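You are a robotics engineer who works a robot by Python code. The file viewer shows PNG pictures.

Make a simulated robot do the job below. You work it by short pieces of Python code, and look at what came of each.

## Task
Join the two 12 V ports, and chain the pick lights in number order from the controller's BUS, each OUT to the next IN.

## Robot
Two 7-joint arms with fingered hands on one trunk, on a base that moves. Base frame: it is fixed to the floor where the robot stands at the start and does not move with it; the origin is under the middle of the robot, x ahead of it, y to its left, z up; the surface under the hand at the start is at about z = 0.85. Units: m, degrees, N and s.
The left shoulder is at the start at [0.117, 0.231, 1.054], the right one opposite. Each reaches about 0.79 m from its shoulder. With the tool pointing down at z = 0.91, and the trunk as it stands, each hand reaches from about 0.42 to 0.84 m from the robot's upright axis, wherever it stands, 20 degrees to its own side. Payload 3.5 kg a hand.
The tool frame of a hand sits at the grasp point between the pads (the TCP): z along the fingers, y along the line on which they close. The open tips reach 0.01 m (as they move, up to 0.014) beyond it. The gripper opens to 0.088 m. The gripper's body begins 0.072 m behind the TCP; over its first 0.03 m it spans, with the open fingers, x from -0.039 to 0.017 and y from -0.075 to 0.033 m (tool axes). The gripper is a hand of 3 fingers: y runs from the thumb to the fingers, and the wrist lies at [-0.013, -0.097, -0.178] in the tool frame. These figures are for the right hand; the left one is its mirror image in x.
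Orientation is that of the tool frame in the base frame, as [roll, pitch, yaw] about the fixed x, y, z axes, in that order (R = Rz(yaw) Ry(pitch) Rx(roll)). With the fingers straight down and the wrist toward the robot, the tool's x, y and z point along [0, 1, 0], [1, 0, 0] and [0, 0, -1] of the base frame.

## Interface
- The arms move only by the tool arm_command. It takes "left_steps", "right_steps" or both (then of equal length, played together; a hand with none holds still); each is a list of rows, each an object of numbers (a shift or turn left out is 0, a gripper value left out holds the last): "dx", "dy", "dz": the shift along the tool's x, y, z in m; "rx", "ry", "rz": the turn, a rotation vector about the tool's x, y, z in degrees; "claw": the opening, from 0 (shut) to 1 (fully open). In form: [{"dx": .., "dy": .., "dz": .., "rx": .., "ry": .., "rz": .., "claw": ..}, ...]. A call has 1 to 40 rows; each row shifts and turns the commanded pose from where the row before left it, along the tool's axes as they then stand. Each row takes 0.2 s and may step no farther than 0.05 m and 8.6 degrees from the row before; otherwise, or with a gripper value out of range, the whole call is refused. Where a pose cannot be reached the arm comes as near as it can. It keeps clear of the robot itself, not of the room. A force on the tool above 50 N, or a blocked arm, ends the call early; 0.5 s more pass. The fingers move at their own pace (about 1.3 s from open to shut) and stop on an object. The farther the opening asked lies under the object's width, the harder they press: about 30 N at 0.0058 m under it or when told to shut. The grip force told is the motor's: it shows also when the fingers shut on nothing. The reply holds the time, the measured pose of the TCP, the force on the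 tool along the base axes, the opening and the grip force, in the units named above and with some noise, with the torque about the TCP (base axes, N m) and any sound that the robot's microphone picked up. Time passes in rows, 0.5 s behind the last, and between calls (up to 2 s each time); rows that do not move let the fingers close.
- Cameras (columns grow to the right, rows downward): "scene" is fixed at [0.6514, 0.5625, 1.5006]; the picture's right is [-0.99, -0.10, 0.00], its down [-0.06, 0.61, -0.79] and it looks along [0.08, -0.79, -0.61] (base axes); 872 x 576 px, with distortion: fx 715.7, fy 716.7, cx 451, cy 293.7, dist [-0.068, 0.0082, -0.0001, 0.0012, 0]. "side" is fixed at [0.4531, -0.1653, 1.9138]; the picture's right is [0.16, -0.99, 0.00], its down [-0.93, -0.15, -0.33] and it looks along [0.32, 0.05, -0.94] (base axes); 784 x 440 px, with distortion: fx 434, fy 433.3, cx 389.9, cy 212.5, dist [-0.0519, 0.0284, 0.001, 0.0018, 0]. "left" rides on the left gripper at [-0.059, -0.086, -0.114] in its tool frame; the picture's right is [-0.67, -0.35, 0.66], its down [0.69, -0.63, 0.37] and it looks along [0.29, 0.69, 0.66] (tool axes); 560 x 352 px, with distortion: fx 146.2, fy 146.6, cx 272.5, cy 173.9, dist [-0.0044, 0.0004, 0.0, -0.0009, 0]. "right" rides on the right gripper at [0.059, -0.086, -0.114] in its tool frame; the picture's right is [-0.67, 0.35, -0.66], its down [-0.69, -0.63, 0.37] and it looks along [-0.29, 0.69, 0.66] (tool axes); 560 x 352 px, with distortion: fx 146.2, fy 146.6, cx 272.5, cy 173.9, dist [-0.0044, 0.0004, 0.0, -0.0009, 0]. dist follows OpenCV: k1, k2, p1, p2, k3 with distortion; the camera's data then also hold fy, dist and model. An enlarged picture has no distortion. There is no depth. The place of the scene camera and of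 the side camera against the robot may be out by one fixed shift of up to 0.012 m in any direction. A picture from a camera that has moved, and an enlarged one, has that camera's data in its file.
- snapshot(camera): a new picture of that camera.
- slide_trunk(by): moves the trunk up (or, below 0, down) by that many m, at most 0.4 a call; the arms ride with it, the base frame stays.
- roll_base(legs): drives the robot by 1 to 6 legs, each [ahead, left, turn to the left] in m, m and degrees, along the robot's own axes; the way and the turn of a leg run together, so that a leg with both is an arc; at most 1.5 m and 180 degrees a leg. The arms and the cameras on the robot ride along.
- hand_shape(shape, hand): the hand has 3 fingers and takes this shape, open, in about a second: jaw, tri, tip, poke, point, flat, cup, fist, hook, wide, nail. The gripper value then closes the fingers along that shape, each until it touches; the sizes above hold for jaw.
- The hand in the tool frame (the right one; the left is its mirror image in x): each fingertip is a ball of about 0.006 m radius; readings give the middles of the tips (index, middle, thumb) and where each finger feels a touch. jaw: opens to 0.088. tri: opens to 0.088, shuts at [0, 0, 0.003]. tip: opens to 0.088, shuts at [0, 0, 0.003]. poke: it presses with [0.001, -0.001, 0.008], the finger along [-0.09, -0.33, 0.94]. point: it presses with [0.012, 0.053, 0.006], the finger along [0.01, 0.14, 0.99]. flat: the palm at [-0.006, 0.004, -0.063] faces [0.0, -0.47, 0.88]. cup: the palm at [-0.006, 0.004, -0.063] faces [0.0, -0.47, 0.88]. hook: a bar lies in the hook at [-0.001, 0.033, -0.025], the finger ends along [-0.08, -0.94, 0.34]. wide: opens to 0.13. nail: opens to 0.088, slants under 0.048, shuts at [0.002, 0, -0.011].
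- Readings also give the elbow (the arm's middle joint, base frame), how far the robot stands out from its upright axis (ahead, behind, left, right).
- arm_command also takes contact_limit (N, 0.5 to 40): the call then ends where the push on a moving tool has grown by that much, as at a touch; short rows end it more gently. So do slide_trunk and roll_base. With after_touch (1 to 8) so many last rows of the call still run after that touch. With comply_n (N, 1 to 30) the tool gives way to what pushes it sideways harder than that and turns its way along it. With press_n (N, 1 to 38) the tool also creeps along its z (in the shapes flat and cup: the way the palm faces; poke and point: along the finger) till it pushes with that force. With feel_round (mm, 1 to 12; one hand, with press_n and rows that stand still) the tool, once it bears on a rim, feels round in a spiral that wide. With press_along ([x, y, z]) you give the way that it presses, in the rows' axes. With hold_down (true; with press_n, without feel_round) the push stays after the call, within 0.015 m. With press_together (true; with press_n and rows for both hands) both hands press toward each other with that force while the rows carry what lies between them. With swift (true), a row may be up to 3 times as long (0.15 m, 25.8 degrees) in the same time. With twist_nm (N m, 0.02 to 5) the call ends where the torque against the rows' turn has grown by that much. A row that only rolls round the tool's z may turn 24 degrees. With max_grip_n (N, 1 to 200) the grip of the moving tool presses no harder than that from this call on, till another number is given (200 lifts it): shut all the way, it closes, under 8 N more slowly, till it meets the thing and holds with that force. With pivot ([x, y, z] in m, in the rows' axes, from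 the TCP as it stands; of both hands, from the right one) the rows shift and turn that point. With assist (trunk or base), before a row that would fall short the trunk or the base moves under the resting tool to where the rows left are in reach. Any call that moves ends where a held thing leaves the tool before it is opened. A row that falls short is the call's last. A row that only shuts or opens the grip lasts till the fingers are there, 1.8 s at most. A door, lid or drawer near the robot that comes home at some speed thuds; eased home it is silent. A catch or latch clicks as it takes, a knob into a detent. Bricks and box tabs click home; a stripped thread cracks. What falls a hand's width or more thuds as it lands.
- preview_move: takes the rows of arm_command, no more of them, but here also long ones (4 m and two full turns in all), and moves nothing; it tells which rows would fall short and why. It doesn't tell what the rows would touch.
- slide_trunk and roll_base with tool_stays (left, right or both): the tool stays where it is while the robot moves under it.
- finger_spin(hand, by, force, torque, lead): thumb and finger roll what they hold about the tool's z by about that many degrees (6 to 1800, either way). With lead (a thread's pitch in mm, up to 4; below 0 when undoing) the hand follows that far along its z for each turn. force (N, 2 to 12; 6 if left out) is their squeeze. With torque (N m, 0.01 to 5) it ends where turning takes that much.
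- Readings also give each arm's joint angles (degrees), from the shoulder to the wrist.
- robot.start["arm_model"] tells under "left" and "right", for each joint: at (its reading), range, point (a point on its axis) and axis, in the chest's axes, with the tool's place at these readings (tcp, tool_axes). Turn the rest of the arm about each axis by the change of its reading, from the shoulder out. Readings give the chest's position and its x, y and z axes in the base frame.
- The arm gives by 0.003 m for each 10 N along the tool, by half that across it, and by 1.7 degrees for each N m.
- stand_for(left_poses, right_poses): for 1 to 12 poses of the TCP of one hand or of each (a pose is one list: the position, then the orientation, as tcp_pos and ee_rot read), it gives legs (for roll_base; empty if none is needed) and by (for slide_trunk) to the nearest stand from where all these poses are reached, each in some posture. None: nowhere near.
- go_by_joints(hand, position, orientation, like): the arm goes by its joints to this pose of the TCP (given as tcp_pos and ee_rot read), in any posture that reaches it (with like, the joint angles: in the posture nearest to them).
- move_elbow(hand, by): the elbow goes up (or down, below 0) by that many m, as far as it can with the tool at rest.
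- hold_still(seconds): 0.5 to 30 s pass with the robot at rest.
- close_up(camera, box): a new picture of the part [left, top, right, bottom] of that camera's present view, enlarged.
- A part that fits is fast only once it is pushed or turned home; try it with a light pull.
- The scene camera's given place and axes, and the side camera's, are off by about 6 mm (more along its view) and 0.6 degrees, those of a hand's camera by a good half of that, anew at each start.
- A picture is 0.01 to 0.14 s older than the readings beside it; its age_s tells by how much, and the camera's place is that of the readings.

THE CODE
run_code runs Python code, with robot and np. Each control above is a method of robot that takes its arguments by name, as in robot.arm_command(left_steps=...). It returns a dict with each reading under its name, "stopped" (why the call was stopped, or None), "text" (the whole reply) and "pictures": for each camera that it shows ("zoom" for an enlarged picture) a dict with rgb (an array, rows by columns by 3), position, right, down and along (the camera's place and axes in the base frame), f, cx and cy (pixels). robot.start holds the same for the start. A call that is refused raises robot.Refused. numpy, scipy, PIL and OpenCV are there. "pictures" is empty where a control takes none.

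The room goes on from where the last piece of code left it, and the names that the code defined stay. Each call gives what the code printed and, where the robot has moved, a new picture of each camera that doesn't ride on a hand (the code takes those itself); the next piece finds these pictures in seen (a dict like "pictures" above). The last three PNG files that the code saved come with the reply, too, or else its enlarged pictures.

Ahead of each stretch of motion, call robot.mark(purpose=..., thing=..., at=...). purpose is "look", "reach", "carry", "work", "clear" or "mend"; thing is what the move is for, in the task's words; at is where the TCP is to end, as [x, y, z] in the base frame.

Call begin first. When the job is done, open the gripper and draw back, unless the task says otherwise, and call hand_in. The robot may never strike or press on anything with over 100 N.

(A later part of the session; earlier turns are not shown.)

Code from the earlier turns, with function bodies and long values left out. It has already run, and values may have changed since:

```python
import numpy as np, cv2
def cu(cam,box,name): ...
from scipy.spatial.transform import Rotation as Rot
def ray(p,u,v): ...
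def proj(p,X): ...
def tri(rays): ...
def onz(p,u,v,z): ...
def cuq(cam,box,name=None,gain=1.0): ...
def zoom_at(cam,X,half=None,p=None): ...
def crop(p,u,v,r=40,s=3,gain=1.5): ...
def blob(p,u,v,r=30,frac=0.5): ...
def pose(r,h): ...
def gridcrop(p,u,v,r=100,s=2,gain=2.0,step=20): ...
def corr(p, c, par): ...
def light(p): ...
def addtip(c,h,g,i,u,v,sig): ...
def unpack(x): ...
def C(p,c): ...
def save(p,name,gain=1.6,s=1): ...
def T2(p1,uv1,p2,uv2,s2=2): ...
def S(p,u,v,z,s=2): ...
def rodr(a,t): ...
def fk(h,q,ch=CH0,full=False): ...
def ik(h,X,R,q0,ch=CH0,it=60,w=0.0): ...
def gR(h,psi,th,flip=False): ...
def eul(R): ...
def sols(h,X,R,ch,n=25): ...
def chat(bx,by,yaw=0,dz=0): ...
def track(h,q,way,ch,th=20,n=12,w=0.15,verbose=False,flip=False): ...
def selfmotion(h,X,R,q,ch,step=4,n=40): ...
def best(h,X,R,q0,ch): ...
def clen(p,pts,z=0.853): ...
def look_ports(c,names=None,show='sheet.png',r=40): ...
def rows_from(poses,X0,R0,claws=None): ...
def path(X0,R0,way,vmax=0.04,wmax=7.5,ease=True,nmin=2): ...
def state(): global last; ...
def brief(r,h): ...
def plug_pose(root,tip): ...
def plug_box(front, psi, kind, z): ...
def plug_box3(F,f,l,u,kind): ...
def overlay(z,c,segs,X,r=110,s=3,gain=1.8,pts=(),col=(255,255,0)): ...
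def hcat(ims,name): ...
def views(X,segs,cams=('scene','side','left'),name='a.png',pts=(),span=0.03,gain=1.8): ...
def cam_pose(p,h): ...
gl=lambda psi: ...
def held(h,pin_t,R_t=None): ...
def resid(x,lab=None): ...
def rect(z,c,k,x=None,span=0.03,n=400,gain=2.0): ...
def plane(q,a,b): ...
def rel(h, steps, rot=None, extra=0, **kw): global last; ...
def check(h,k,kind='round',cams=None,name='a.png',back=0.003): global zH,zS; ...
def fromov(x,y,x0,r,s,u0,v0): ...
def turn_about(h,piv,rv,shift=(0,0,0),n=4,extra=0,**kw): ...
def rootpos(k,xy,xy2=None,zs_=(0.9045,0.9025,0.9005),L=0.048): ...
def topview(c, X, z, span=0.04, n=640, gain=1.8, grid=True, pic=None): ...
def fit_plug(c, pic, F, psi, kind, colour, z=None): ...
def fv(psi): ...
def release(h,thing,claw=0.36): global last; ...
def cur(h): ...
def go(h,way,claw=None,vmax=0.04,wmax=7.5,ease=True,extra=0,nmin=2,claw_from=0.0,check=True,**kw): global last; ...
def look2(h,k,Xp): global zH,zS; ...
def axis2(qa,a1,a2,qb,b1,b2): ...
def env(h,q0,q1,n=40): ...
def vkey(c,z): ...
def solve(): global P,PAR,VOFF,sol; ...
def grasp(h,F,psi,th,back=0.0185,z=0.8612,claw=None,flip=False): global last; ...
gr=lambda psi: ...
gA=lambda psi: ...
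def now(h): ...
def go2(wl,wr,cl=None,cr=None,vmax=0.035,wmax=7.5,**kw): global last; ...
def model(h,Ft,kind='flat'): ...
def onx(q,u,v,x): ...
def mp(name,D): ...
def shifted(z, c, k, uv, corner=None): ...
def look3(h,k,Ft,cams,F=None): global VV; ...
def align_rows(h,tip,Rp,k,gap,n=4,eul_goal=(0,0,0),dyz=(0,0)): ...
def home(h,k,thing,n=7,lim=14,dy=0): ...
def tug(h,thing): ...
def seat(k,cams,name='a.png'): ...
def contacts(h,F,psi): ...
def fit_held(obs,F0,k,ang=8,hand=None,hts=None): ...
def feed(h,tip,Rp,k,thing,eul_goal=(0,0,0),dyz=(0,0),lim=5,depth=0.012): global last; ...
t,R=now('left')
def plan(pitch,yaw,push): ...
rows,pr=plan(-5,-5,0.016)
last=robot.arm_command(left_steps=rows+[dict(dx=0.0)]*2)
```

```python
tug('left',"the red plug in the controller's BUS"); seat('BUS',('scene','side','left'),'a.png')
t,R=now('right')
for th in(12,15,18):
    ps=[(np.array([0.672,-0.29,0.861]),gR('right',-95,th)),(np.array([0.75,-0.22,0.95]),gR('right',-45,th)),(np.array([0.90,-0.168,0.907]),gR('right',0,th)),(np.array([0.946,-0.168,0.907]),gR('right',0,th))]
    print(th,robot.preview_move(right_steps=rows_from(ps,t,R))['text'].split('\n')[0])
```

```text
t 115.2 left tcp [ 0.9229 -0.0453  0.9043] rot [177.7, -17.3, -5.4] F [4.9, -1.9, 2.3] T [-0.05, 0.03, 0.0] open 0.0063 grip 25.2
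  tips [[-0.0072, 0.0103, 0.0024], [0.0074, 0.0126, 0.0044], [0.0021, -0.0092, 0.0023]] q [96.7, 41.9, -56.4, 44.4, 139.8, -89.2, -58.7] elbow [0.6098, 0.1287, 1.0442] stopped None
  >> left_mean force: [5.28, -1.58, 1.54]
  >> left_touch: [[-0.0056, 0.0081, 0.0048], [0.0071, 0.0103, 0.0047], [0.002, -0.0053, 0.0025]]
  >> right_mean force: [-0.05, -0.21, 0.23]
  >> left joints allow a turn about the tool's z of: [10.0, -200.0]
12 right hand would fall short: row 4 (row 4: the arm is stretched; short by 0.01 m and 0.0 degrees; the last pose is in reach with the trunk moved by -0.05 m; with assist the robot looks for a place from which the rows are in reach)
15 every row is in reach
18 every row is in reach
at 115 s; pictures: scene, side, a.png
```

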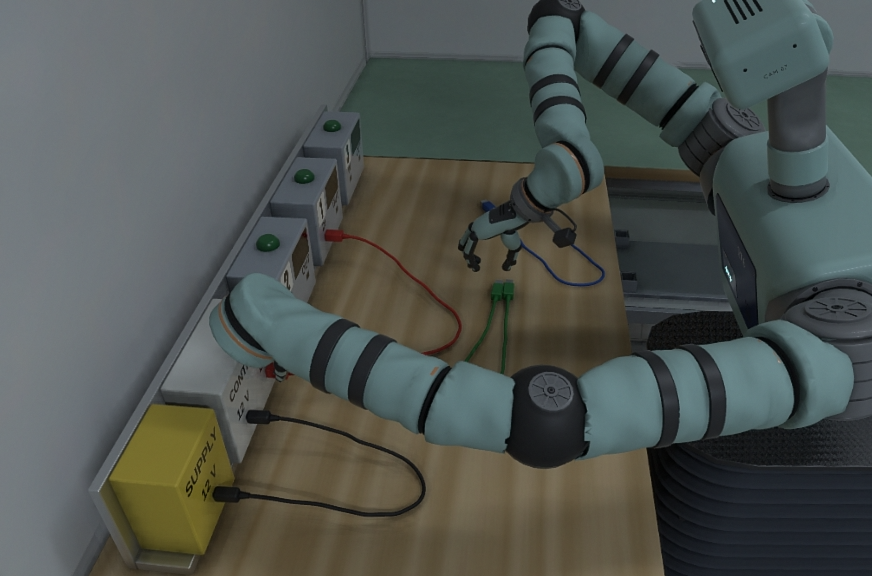

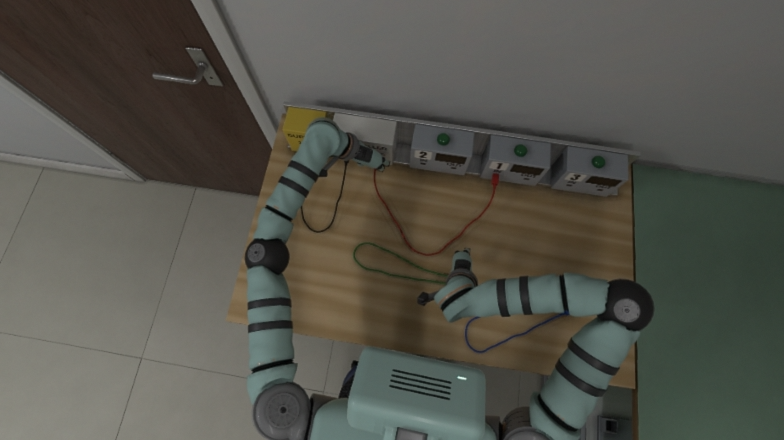

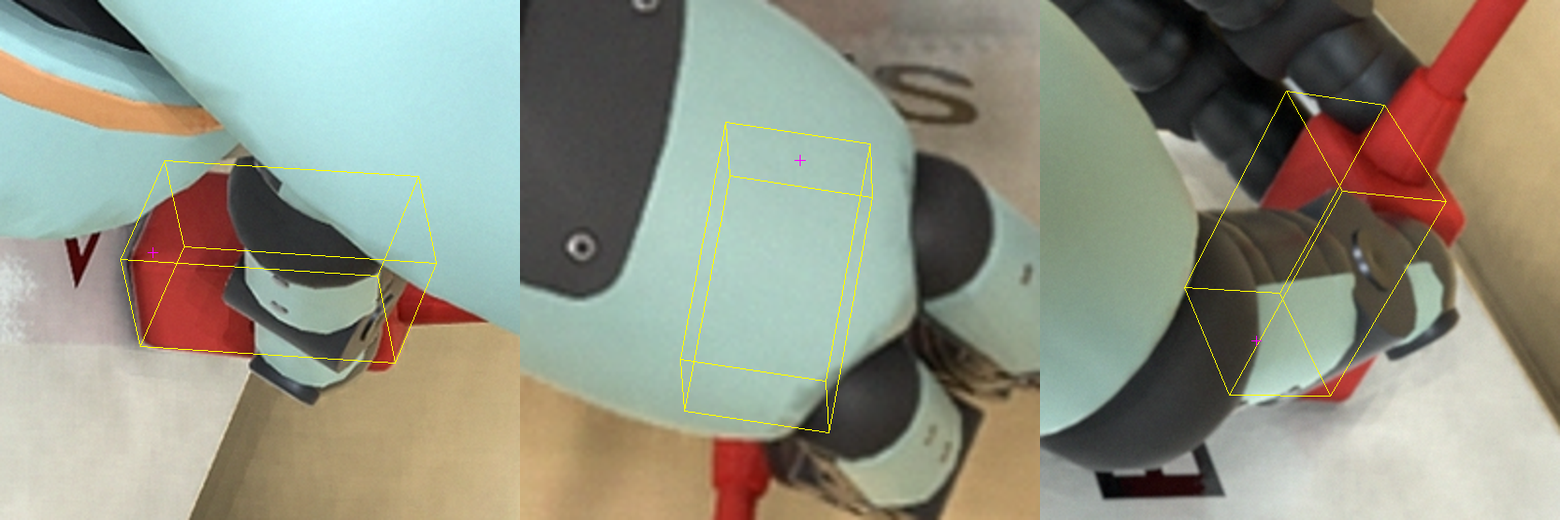

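```python
release('left',"red plug in the controller's BUS")
tl,Rl=now('left')
robot.mark(purpose="clear",thing="red cable",at=[0.66,0.28,1.03])
go('left',[(tl+[-0.014,0,0.035],gR('left',-3,17)),([0.85,0.01,0.99],gR('left',12,15)),([0.66,0.28,1.03],gR('left',60,10))])
seat('BUS',('scene','side'),'b.png')
im,pb_,_=topview('side',[0.70,-0.55],0.8566,span=0.07,n=700); im.save('a.png')
def pl(X,psi,th=12): return [float(v) for v in X]+[float(v) for v in eul(gR('right',psi,th))]
poses=[pl([0.672,-0.29,0.861],-95),pl([0.955,-0.168,0.907],0),pl([0.635,-0.27,0.861],-90),pl([0.95,-0.437,0.907],0),pl([0.95,-0.2475,0.907],0),pl([0.95,-0.547,0.907],0)]
print(robot.stand_for(right_poses=poses))
print(robot.stand_for(right_poses=poses+[pl([0.71,-0.53,0.861],-58),pl([0.65,-0.57,0.861],-58)]))
```

```text
t 117.0 left tcp [ 0.9221 -0.0454  0.905 ] rot [178.0, -17.4, -5.6] F [0.9, 0.6, -1.0] T [0.03, 0.0, 0.0] open 0.0322 grip 0.0
  tips [[-0.0045, 0.0221, 0.0027], [0.0092, 0.0227, 0.0031], [-0.0005, -0.022, 0.0023]] q [96.8, 41.8, -56.5, 44.4, 139.7, -89.2, -58.7] elbow [0.6098, 0.1287, 1.0442] stopped None
  >> left_mean force: [1.31, -0.55, 0.43]
  >> right_mean force: [-0.07, 0.27, 0.09]
  >> left joints allow a turn about the tool's z of: [10.0, -200.0]
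14 rows; aim [0.66 0.28 1.03] [-180.  -10.   60.]
t 121.0 left tcp [0.6607 0.2821 1.0294] rot [180.0, -10.2, 59.8] F [-0.3, 0.7, -0.2] T [0.0, 0.02, -0.03] open 0.0319 grip 0.1
  tips [[-0.0045, 0.0221, 0.0027], [0.0092, 0.0227, 0.0031], [-0.0005, -0.022, 0.0023]] q [88.5, 123.7, -62.3, 104.4, 142.9, -71.5, -11.3] elbow [0.2826, 0.3045, 1.1596] stopped None
  >> left joints allow a turn about the tool's z of: [30.0, -100.0]
{'stopped': None, 'text': 'legs: [[0.0, -0.3, 0.0], [0.0, 0.0, 90.0]]\nby: 0.1', 'legs': [[0.0, -0.3, 0.0], [0.0, 0.0, 90.0]], 'by': 0.1, 'pictures': {}}
{'stopped': None, 'text': 'legs: [[0.0, -0.3, 0.0], [0.0, 0.0, 90.0]]\nby: 0.2', 'legs': [[0.0, -0.3, 0.0], [0.0, 0.0, 90.0]], 'by': 0.2, 'pictures': {}}
at 121 s; pictures: scene, side, b.png, a.png
```

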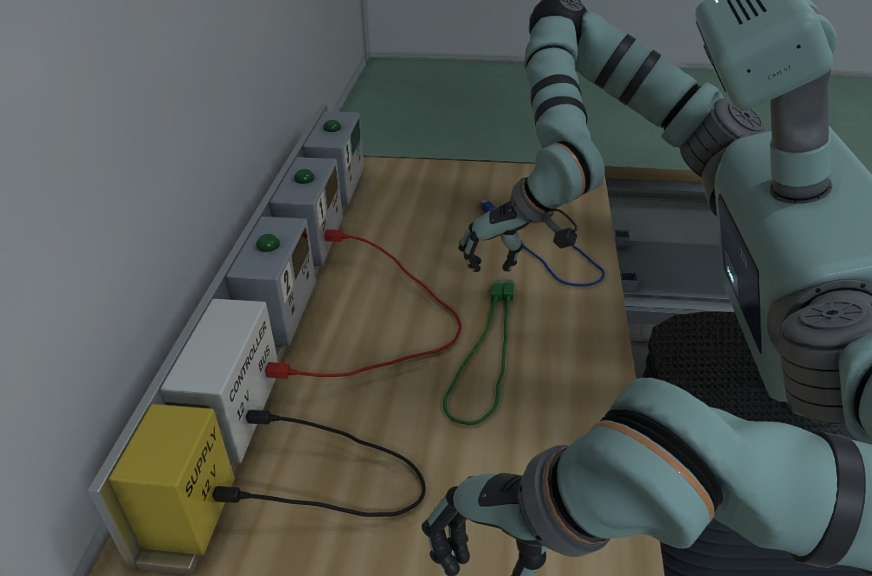

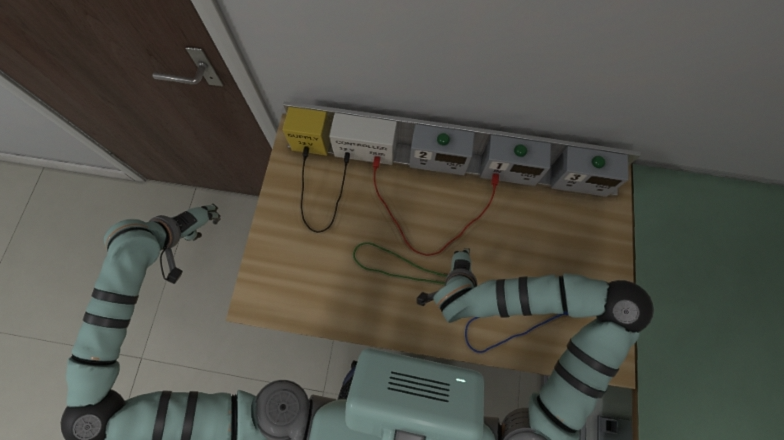

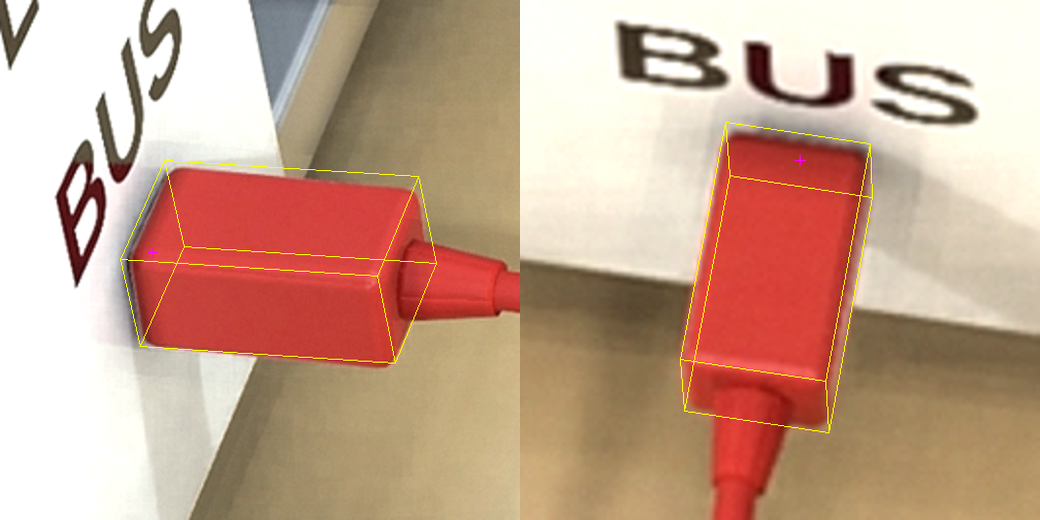

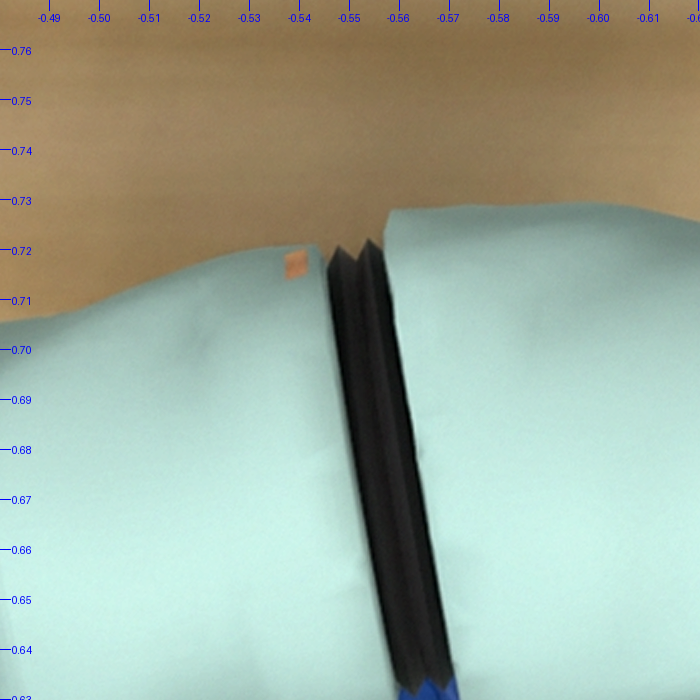

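```python
print(last['text'])
s=robot.snapshot(camera='scene'); 
from PIL import Image
Image.fromarray(s['pictures']['scene']['rgb']).save('a_scene.png')
s2=robot.snapshot(camera='side'); Image.fromarray(s2['pictures']['side']['rgb']).save('a_side.png')
s3=robot.snapshot(camera='right'); Image.fromarray(s3['pictures']['right']['rgb']).resize((1120,704),Image.LANCZOS).save('a_right.png')
```

```text
time_s: 121.0
left_tcp_pos: [0.6607, 0.2821, 1.0294]
left_ee_rot: [180.0, -10.2, 59.8]
left_wrist_force: [-0.3, 0.7, -0.2]
left_ft_torque: [0.0, 0.02, -0.03]
left_opening: 0.0319
left_finger_force: 0.1
left_shape: jaw
left_fingertips: [[-0.0045, 0.0221, 0.0027], [0.0092, 0.0227, 0.0031], [-0.0005, -0.022, 0.0023]]
left_joint angles: [88.5, 123.7, -62.3, 104.4, 142.9, -71.5, -11.3]
left_elbow: [0.2826, 0.3045, 1.1596]
right_tcp_pos: [0.6823, -0.2964, 0.905]
right_ee_rot: [179.8, 12.2, 89.9]
right_wrist_force: [-0.1, 0.3, -0.1]
right_ft_torque: [0.01, -0.02, -0.02]
right_opening: 0.0319
right_finger_force: 0.0
right_shape: jaw
right_fingertips: [[0.0055, 0.0215, 0.0033], [-0.0094, 0.0212, 0.0028], [0.0005, -0.0231, 0.001]]
right_joint angles: [127.9, 56.5, -97.4, 132.9, 103.7, -104.8, 136.8]
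right_elbow: [0.5975, -0.5406, 1.1878]
left joints allow a turn about the tool's z of: [30.0, -100.0]
trunk travel left (down, up): [-0.127, 0.327]
robot x, y, heading: [0.2138, -0.2132, 3.0]
stands out: [0.515, 0.263, 0.586, 0.414]
chest position: [0.2764, -0.2069, 1.0406]
chest axes: [[0.9584, 0.0465, -0.2815], [-0.0488, 0.9988, -0.0012], [0.2811, 0.0149, 0.9596]]
at 121 s; pictures: a_scene.png, a_side.png, a_right.png
```

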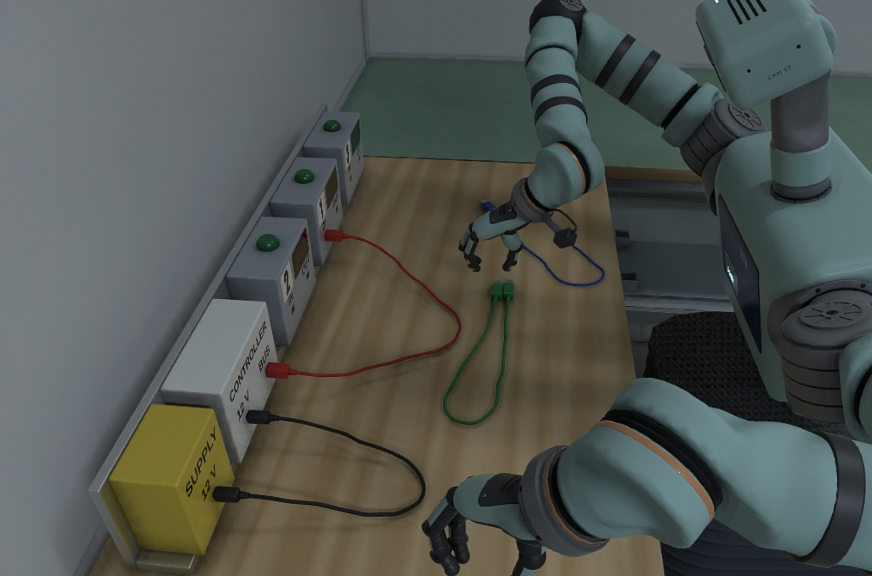

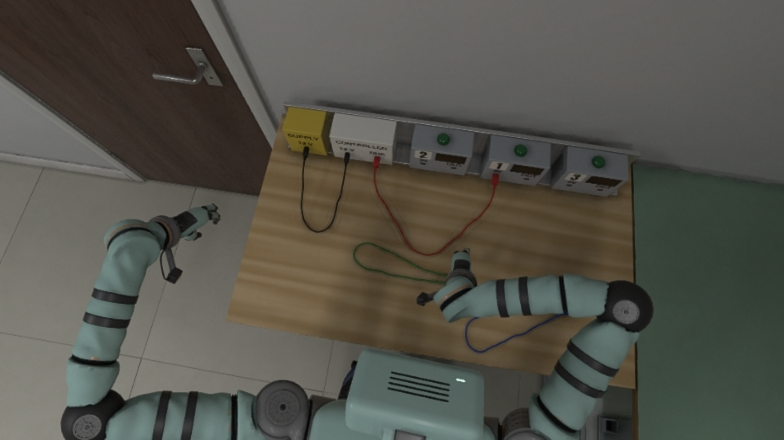

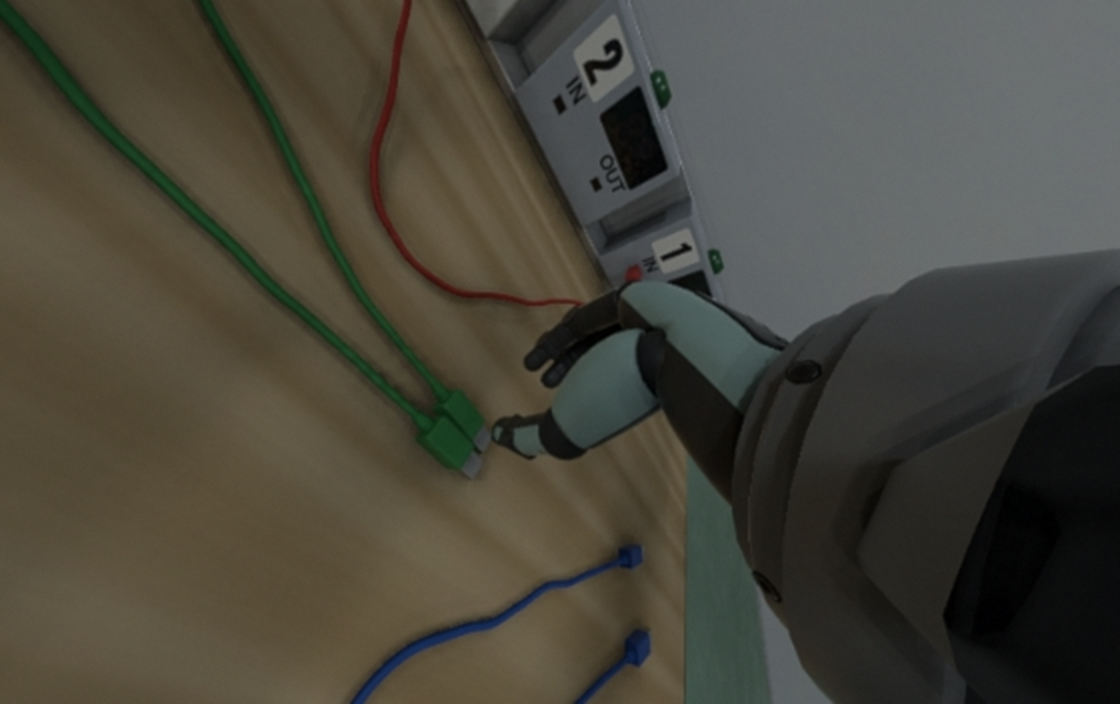

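```python
Xg=np.array([0.6637,-0.297,0.8565])
ims=[];PIC={}
for c in ('scene','right'):
    im,pic,raw=topview(c,Xg,0.8629,0.04,640); ims.append(im); PIC[c]=pic
hcat(ims,'a.png')
```

```text
at 121 s; pictures: a.png
```

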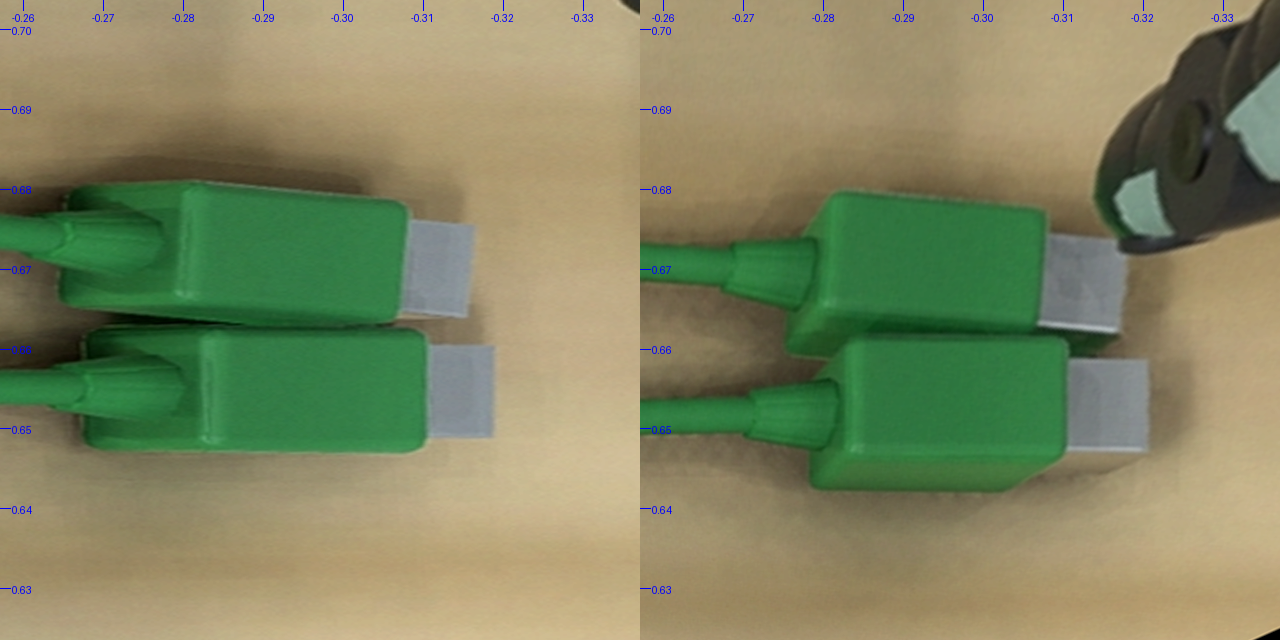

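```python
R=gr(-90)
thumb_t=np.array([0.0005,-0.030,0.001])
Tt=np.array([0.6575,-0.297,0.8629+0.006+0.002])
G=Tt-R@thumb_t; print(G)
robot.mark(purpose="reach",thing="green cable's plug (to slide it off its twin)",at=[float(v) for v in G])
go('right',[(G,R)],claw=0.52,vmax=0.012,contact_limit=3)
t,R_=now('right'); print((np.array(last['right_fingertips'])@R_.T+t).round(4))
ims=[]
for c in ('scene','right'):
    im,pic,raw=topview(c,Xg,0.8629,0.04,640); ims.append(im); PIC[c]=pic
hcat(ims,'a.png')
```

```text
[ 0.6875 -0.2973  0.872 ]
5 rows; aim [ 0.6875 -0.2973  0.872 ] [180.  12.  90.]
t 123.1 right tcp [ 0.6871 -0.2967  0.8744] rot [179.9, 12.2, 89.9] F [-0.2, -0.1, 0.1] T [0.03, 0.01, -0.01] open 0.0448 grip 0.0
  tips [[0.0051, 0.0284, 0.0031], [-0.0097, 0.0282, 0.0031], [-0.0003, -0.0298, 0.0015]] q [123.8, 54.6, -99.4, 132.4, 98.0, -104.0, 138.7] elbow [0.6085, -0.535, 1.1656] stopped stopped in row 5 (right hand): the force on the tool changed by as much as was asked; the commanded pose now lies on the row's line, as far along as the tool got
  >> right joints allow a turn about the tool's z of: [80.0, -150.0]
  >> stopped in row 5 (right hand): the force on the tool changed by as much as was asked; the commanded pose now lies on the row's line, as far along as the tool got
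[[ 0.7153 -0.2925  0.8703]
 [ 0.7151 -0.3069  0.8735]
 [ 0.6571 -0.2973  0.8729]]
at 123 s; pictures: scene, side, a.png
```

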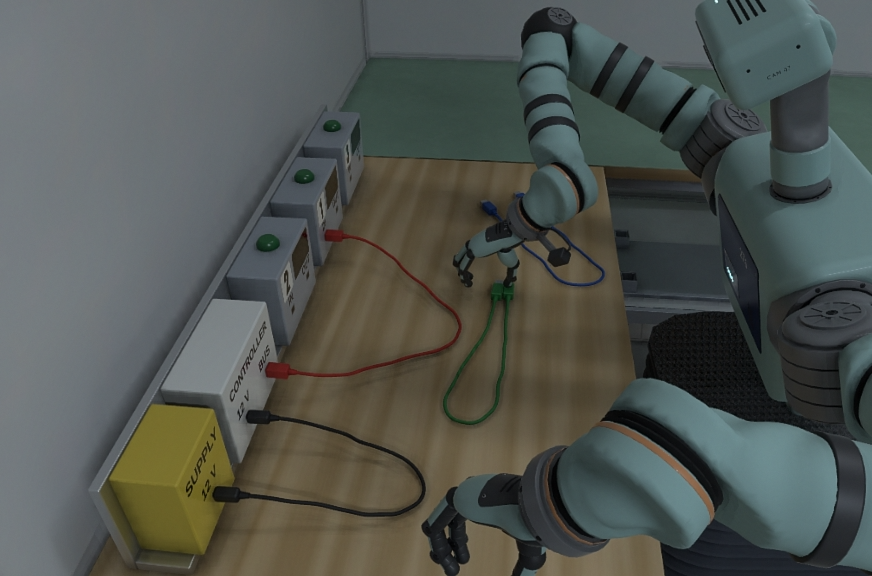

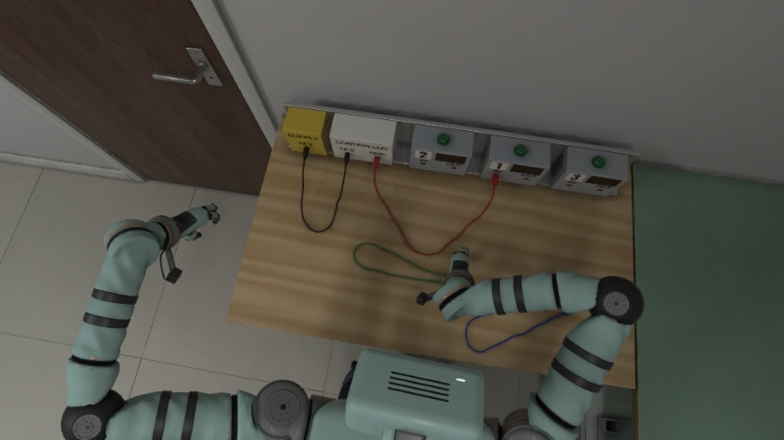

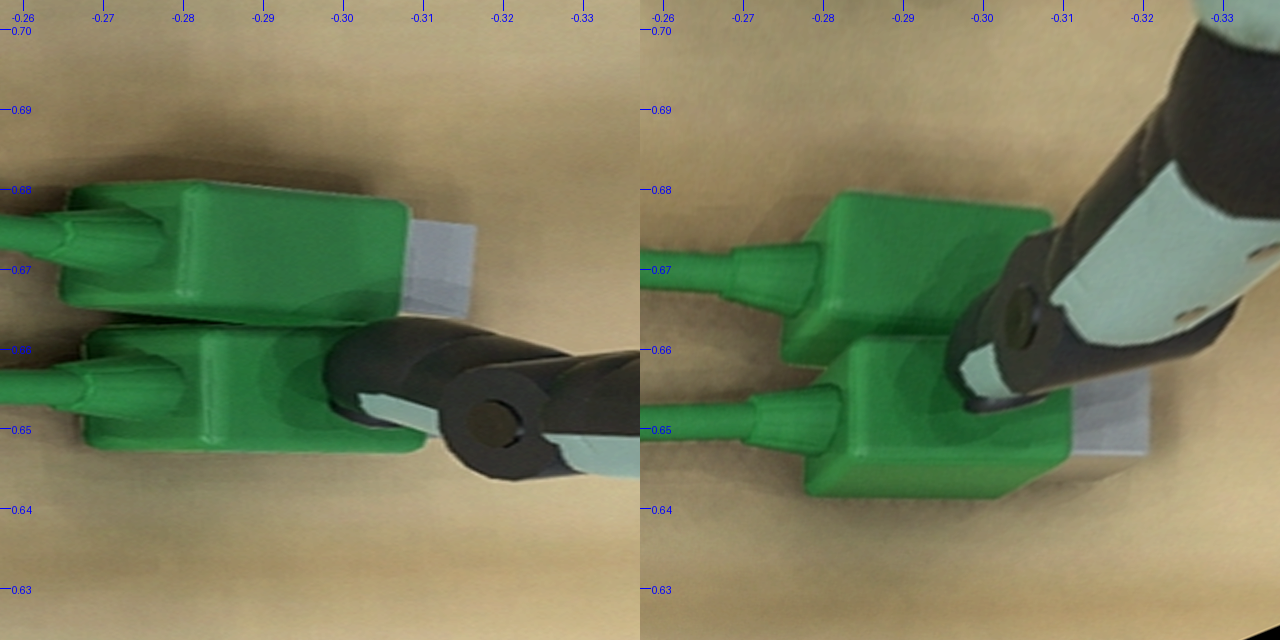

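```python
t,_=pose(last,'right')
robot.mark(purpose="work",thing="slide the green cable's plug off its twin",at=[float(v) for v in t+[-0.021,0.014,-0.003]])
w=[0.15,0.22,0.25,0.23,0.15]
rel('right',[[0,0,0]]*2+[[-0.021*k,0.014*k,0] for k in w],press_n=2.5)
t,R_=now('right'); print((np.array(last['right_fingertips'])@R_.T+t).round(4))
ims=[]
for c in ('scene','right'):
    im,pic,raw=topview(c,Xg,0.8629,0.04,640); ims.append(im); PIC[c]=pic
hcat(ims,'a.png')
```

```text
t 124.9 right tcp [ 0.6672 -0.2841  0.8722] rot [179.8, 12.3, 90.0] F [0.1, 0.2, -0.5] T [0.02, 0.0, 0.02] open 0.0442 grip 0.1
  tips [[0.0051, 0.0284, 0.0031], [-0.0097, 0.0282, 0.0031], [-0.0003, -0.0298, 0.0015]] q [126.0, 50.9, -100.3, 134.6, 100.2, -105.4, 144.9] elbow [0.6127, -0.5176, 1.1767] stopped None
  >> right joints allow a turn about the tool's z of: [60.0, -150.0]
[[ 0.6953 -0.2792  0.8675]
 [ 0.6951 -0.2936  0.8706]
 [ 0.6371 -0.2841  0.87  ]]
at 125 s; pictures: scene, side, a.png
```

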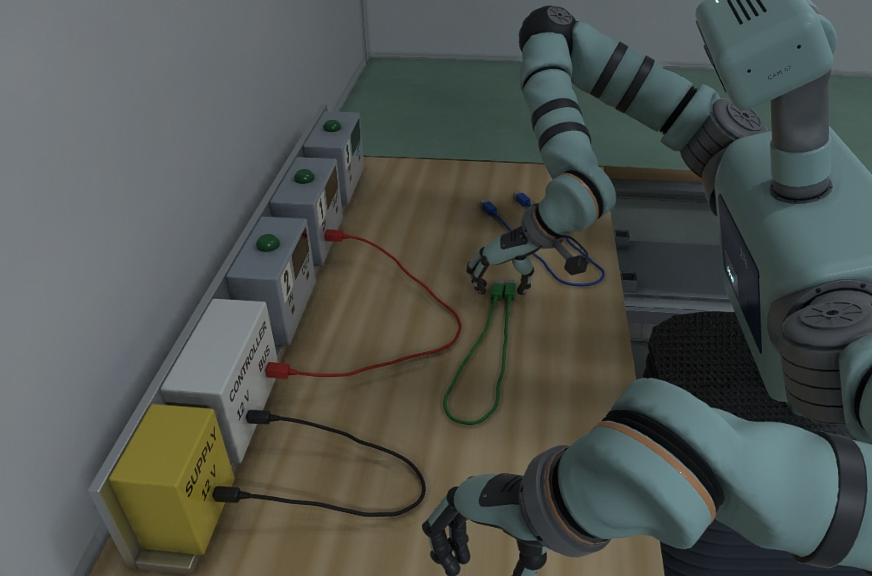

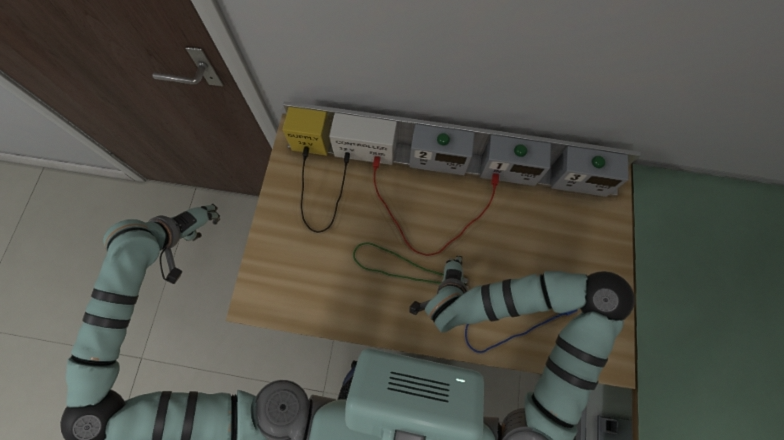

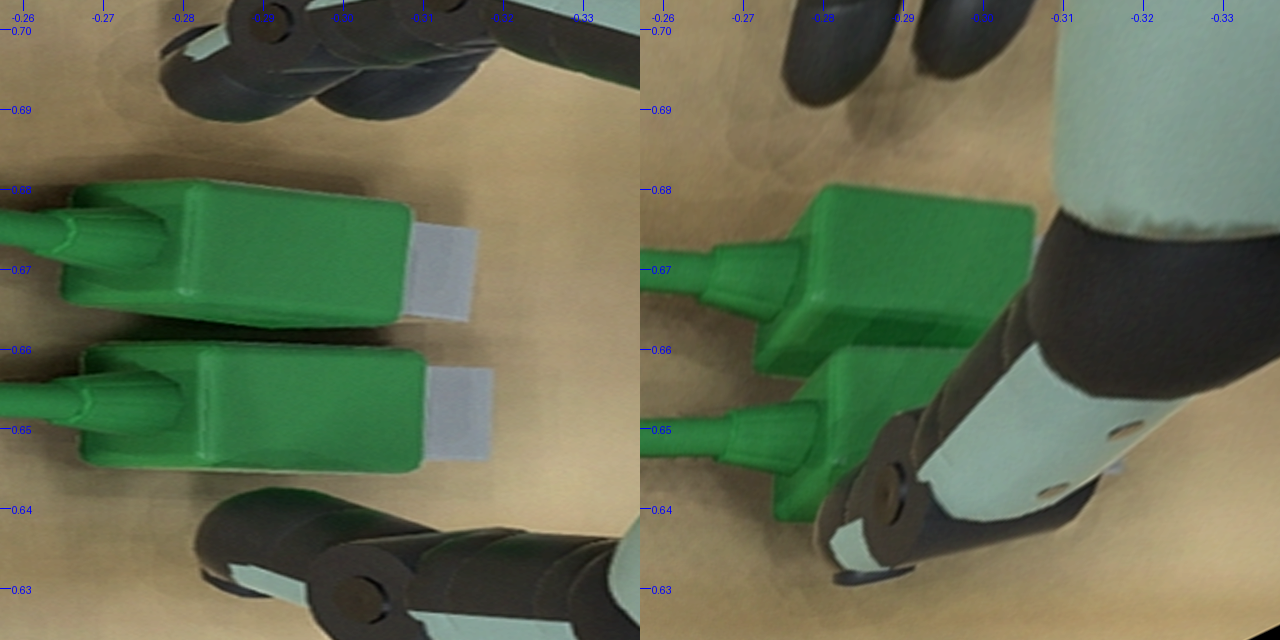

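```python
ims=[]
for c in ('scene','right'):
    im,pic,raw=topview(c,np.array([0.675,-0.27,0.8565]),0.8565,0.04,640); ims.append(im); PIC[c]=pic
hcat(ims,'a.png')
ims=[]
for c in ('scene','side'):
    im,pic,raw=topview(c,np.array([0.72,-0.25,0.853]),0.853,0.12,640); ims.append(im)
hcat(ims,'b.png')
t,R_=now('right'); T=np.array(last['right_fingertips'])@R_.T+t
ims=[]
for c in ('scene','right'):
    z=zoom_at(c,T[2],half=48 if c=='scene' else 30); ims.append(overlay(z,c,[],T[2],int(0.02*z['f']/((T[2]-z['position'])@z['along'])),5,2.5,pts=[T[2],T[2]+[-0.006,0,-0.0096]]).resize((600,600),Image.LANCZOS))
hcat(ims,'c.png')
```

```text
at 125 s; pictures: a.png, b.png, c.png
```

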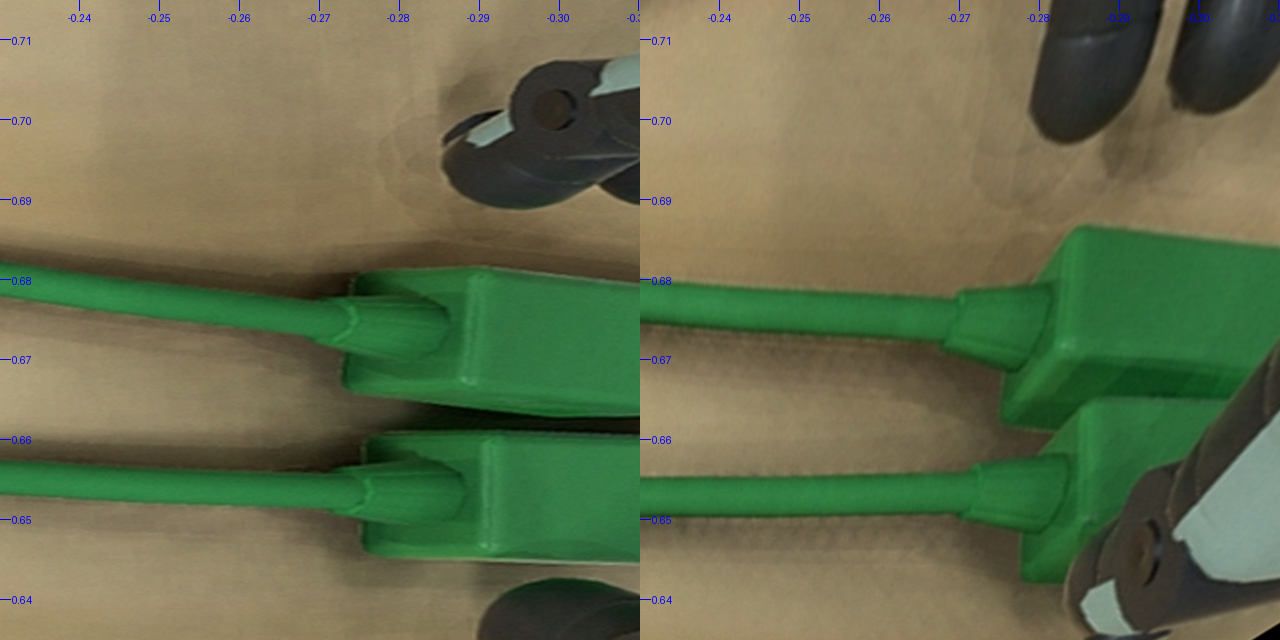

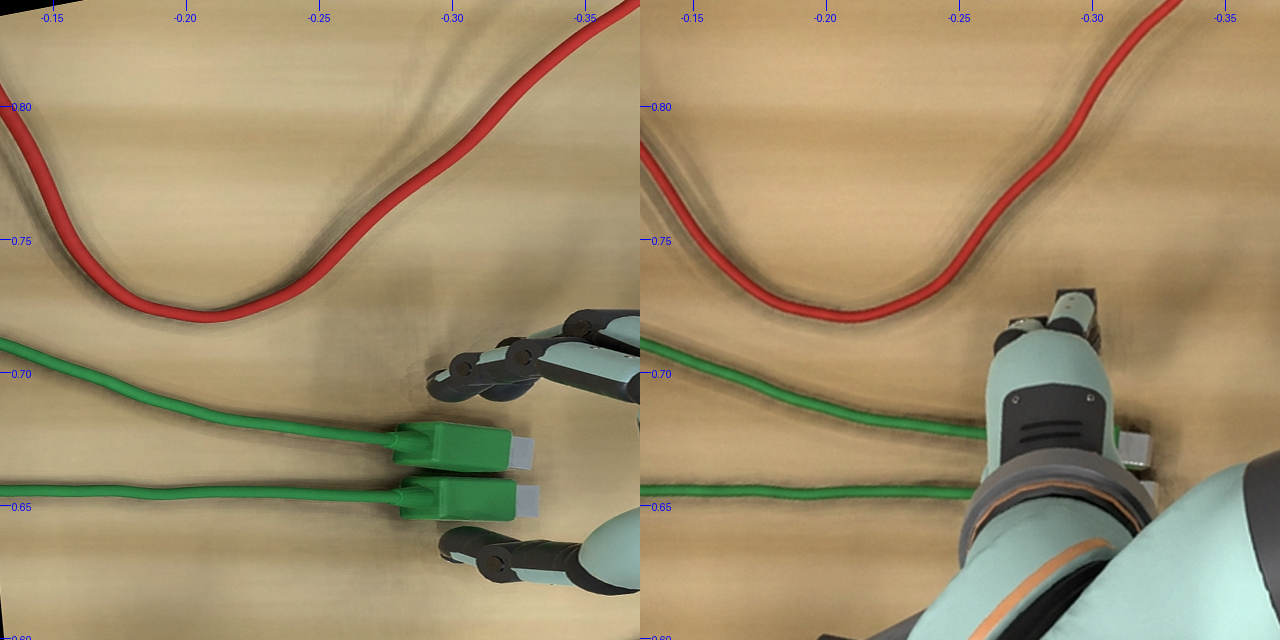

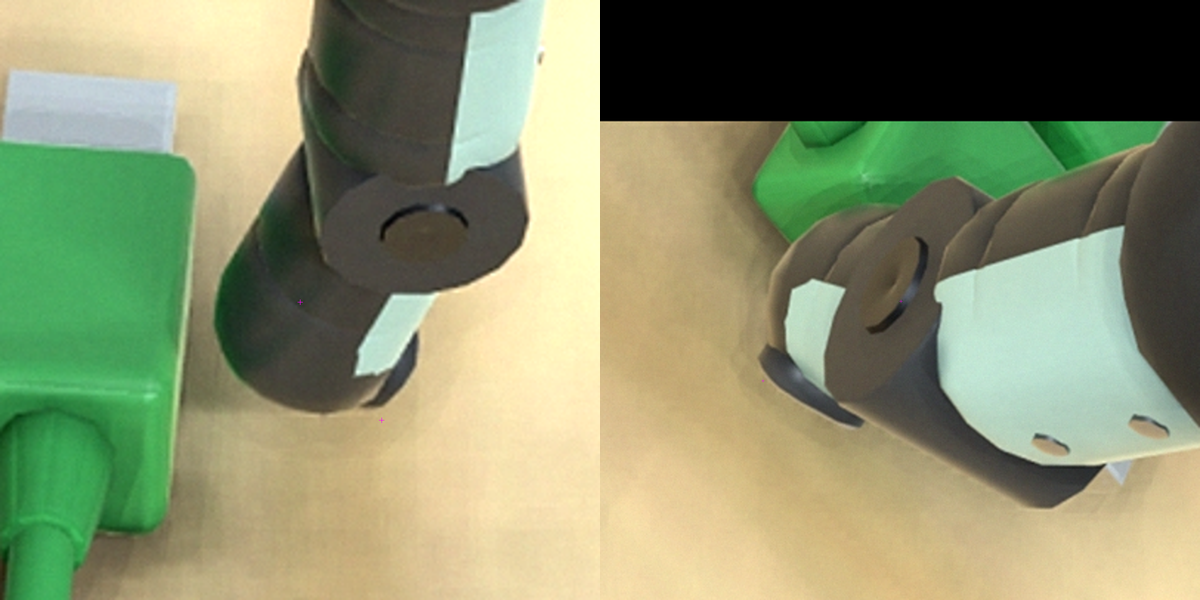

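```python
R=gr(-90); th_t=np.array([0.0,-0.0298,0.0015])
def Gth(x,y,ztcp):
    G=np.array([x,y,0])-R@th_t; G[2]=ztcp; return G
robot.mark(purpose="reach",thing="green cable's plug (to push it off its twin)",at=[float(v) for v in Gth(0.6645,-0.268,0.8618)])
r=go('right',[(Gth(0.645,-0.276,0.878),R),(Gth(0.660,-0.269,0.877),R),(Gth(0.6645,-0.268,0.870),R),(Gth(0.6645,-0.268,0.8618),R)],vmax=0.01,contact_limit=3)
t,R_=now('right'); print((np.array(last['right_fingertips'])@R_.T+t).round(4))
if last['stopped'] is None:
    robot.mark(purpose="work",thing="push the green cable's plug off its twin",at=[float(v) for v in Gth(0.638,-0.269,0.8618)])
    go('right',[(Gth(0.638,-0.269,0.8618),R)],vmax=0.008)
ims=[]
for c in ('scene','right'):
    im,pic,raw=topview(c,np.array([0.655,-0.29,0.8565]),0.8629,0.04,640); ims.append(im); PIC[c]=pic
hcat(ims,'a.png')
```

```text
7 rows; aim [ 0.6943 -0.2677  0.8618] [180.  12.  90.]
t 127.8 right tcp [ 0.6931 -0.2696  0.8619] rot [179.8, 11.6, 89.9] F [1.0, 0.3, 0.9] T [0.02, -0.03, -0.02] open 0.0442 grip 0.1
  tips [[0.0051, 0.0284, 0.0031], [-0.0097, 0.0282, 0.0031], [-0.0003, -0.0298, 0.0015]] q [122.9, 48.7, -99.6, 127.7, 97.2, -103.4, 140.0] elbow [0.6211, -0.5086, 1.1627] stopped None
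  >> right joints allow a turn about the tool's z of: [70.0, -150.0]
[[ 0.7229 -0.2648  0.8574]
 [ 0.7227 -0.2793  0.8604]
 [ 0.6647 -0.2697  0.8599]]
5 rows; aim [ 0.6678 -0.2687  0.8618] [180.  12.  90.]
t 129.3 right tcp [ 0.6653 -0.268   0.8639] rot [-179.6, 11.7, 89.9] F [0.2, 0.5, 0.0] T [0.02, 0.0, 0.03] open 0.0441 grip 0.1
  tips [[0.0051, 0.0284, 0.0031], [-0.0097, 0.0282, 0.0031], [0.0003, -0.0286, 0.0011]] q [125.4, 47.5, -100.5, 132.0, 100.0, -104.5, 145.6] elbow [0.6184, -0.5005, 1.1705] stopped None
  >> right joints allow a turn about the tool's z of: [60.0, -150.0]
at 129 s; pictures: scene, side, a.png
```

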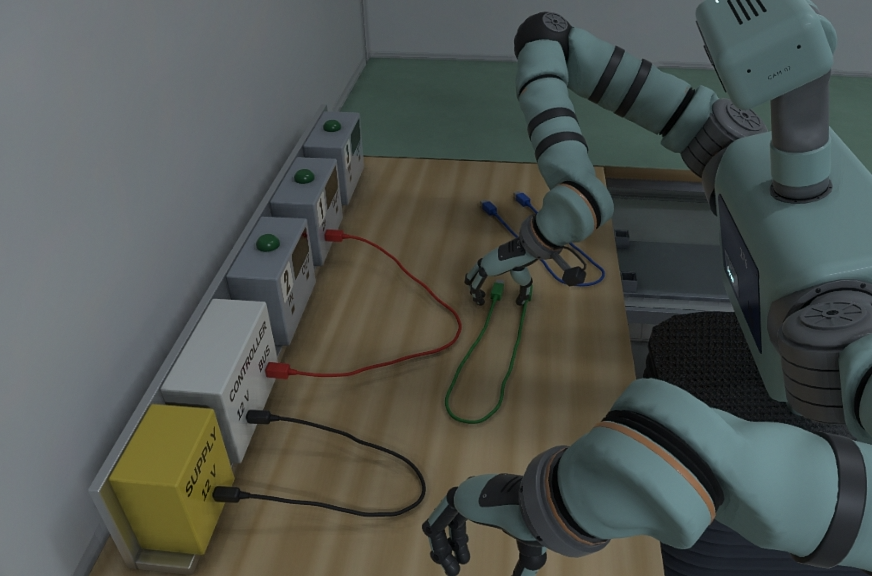

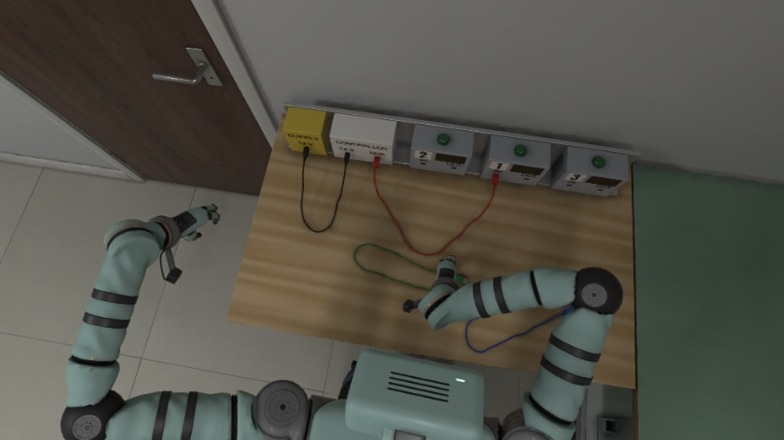

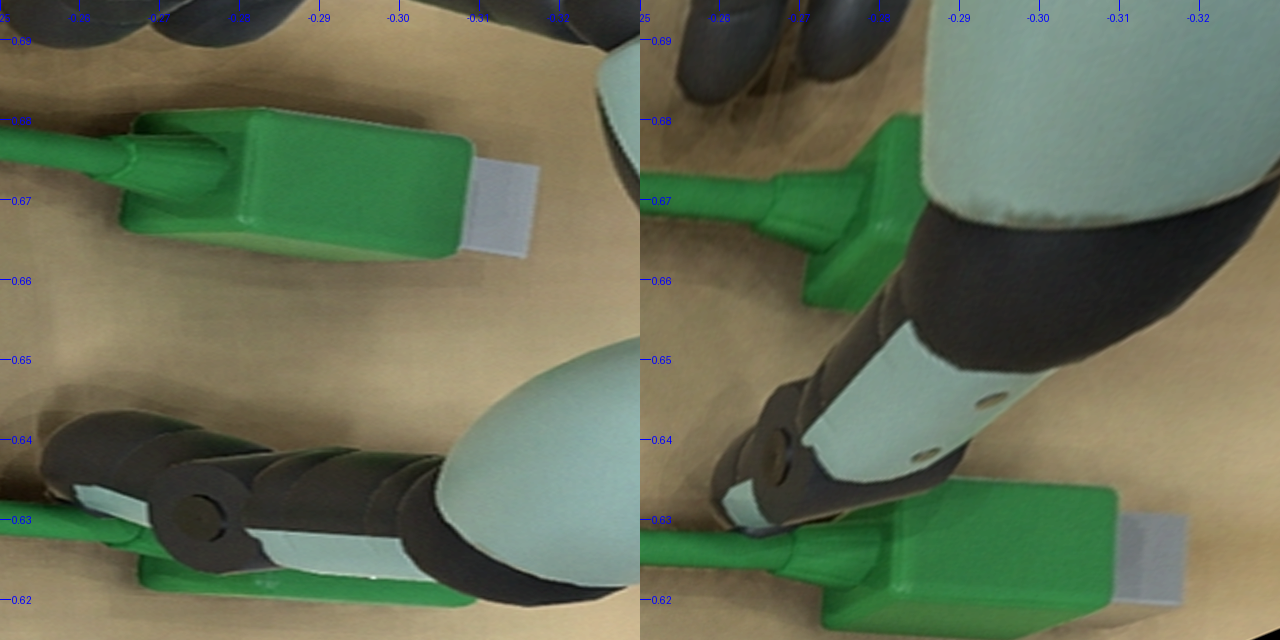

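```python
F,psi=fit_plug('scene',PIC['scene'],np.array([0.6700,-0.3085,0]),-97,'flat','green'); print(F,psi)
im=overlay(PIC['scene'],'scene',plug_box(F,psi,'flat',F[2]),F-0.012*fv(psi),150,3,1.8); im.save('a.png')
print(P.keys())
Ft_nom=gr(0).T@np.array([0.0183,0,0.8565-0.861])
for k in ['2IN','2OUT','1OUT','3IN']:
    print(k,P[k],P[k]-gr(0)@Ft_nom)
print(last['text'][-400:])
```

```text
[ 0.6702 -0.309   0.8565] -97.97611280626009
dict_keys(['S12', 'C12', 'BUS', '2IN', '2OUT', '1IN', '1OUT', '3IN', '3OUT', 'b1pin', 'b2pin'])
2IN [ 0.9482 -0.1676  0.9027] [ 0.9299 -0.1676  0.9072]
2OUT [ 0.9484 -0.2475  0.9027] [ 0.9301 -0.2475  0.9072]
1OUT [ 0.9488 -0.4374  0.9027] [ 0.9305 -0.4374  0.9072]
3IN [ 0.949  -0.5473  0.9027] [ 0.9307 -0.5473  0.9072]
5, 132.0, 100.0, -104.5, 145.6]
right_elbow: [0.6184, -0.5005, 1.1705]
right joints allow a turn about the tool's z of: [60.0, -150.0]
trunk travel left (down, up): [-0.127, 0.327]
robot x, y, heading: [0.2139, -0.2132, 3.0]
stands out: [0.515, 0.263, 0.586, 0.378]
chest position: [0.2764, -0.2067, 1.0406]
chest axes: [[0.9585, 0.0464, -0.2814], [-0.0488, 0.9988, -0.0014], [0.281, 0.0151, 0.9596]]
at 129 s; pictures: a.png
```

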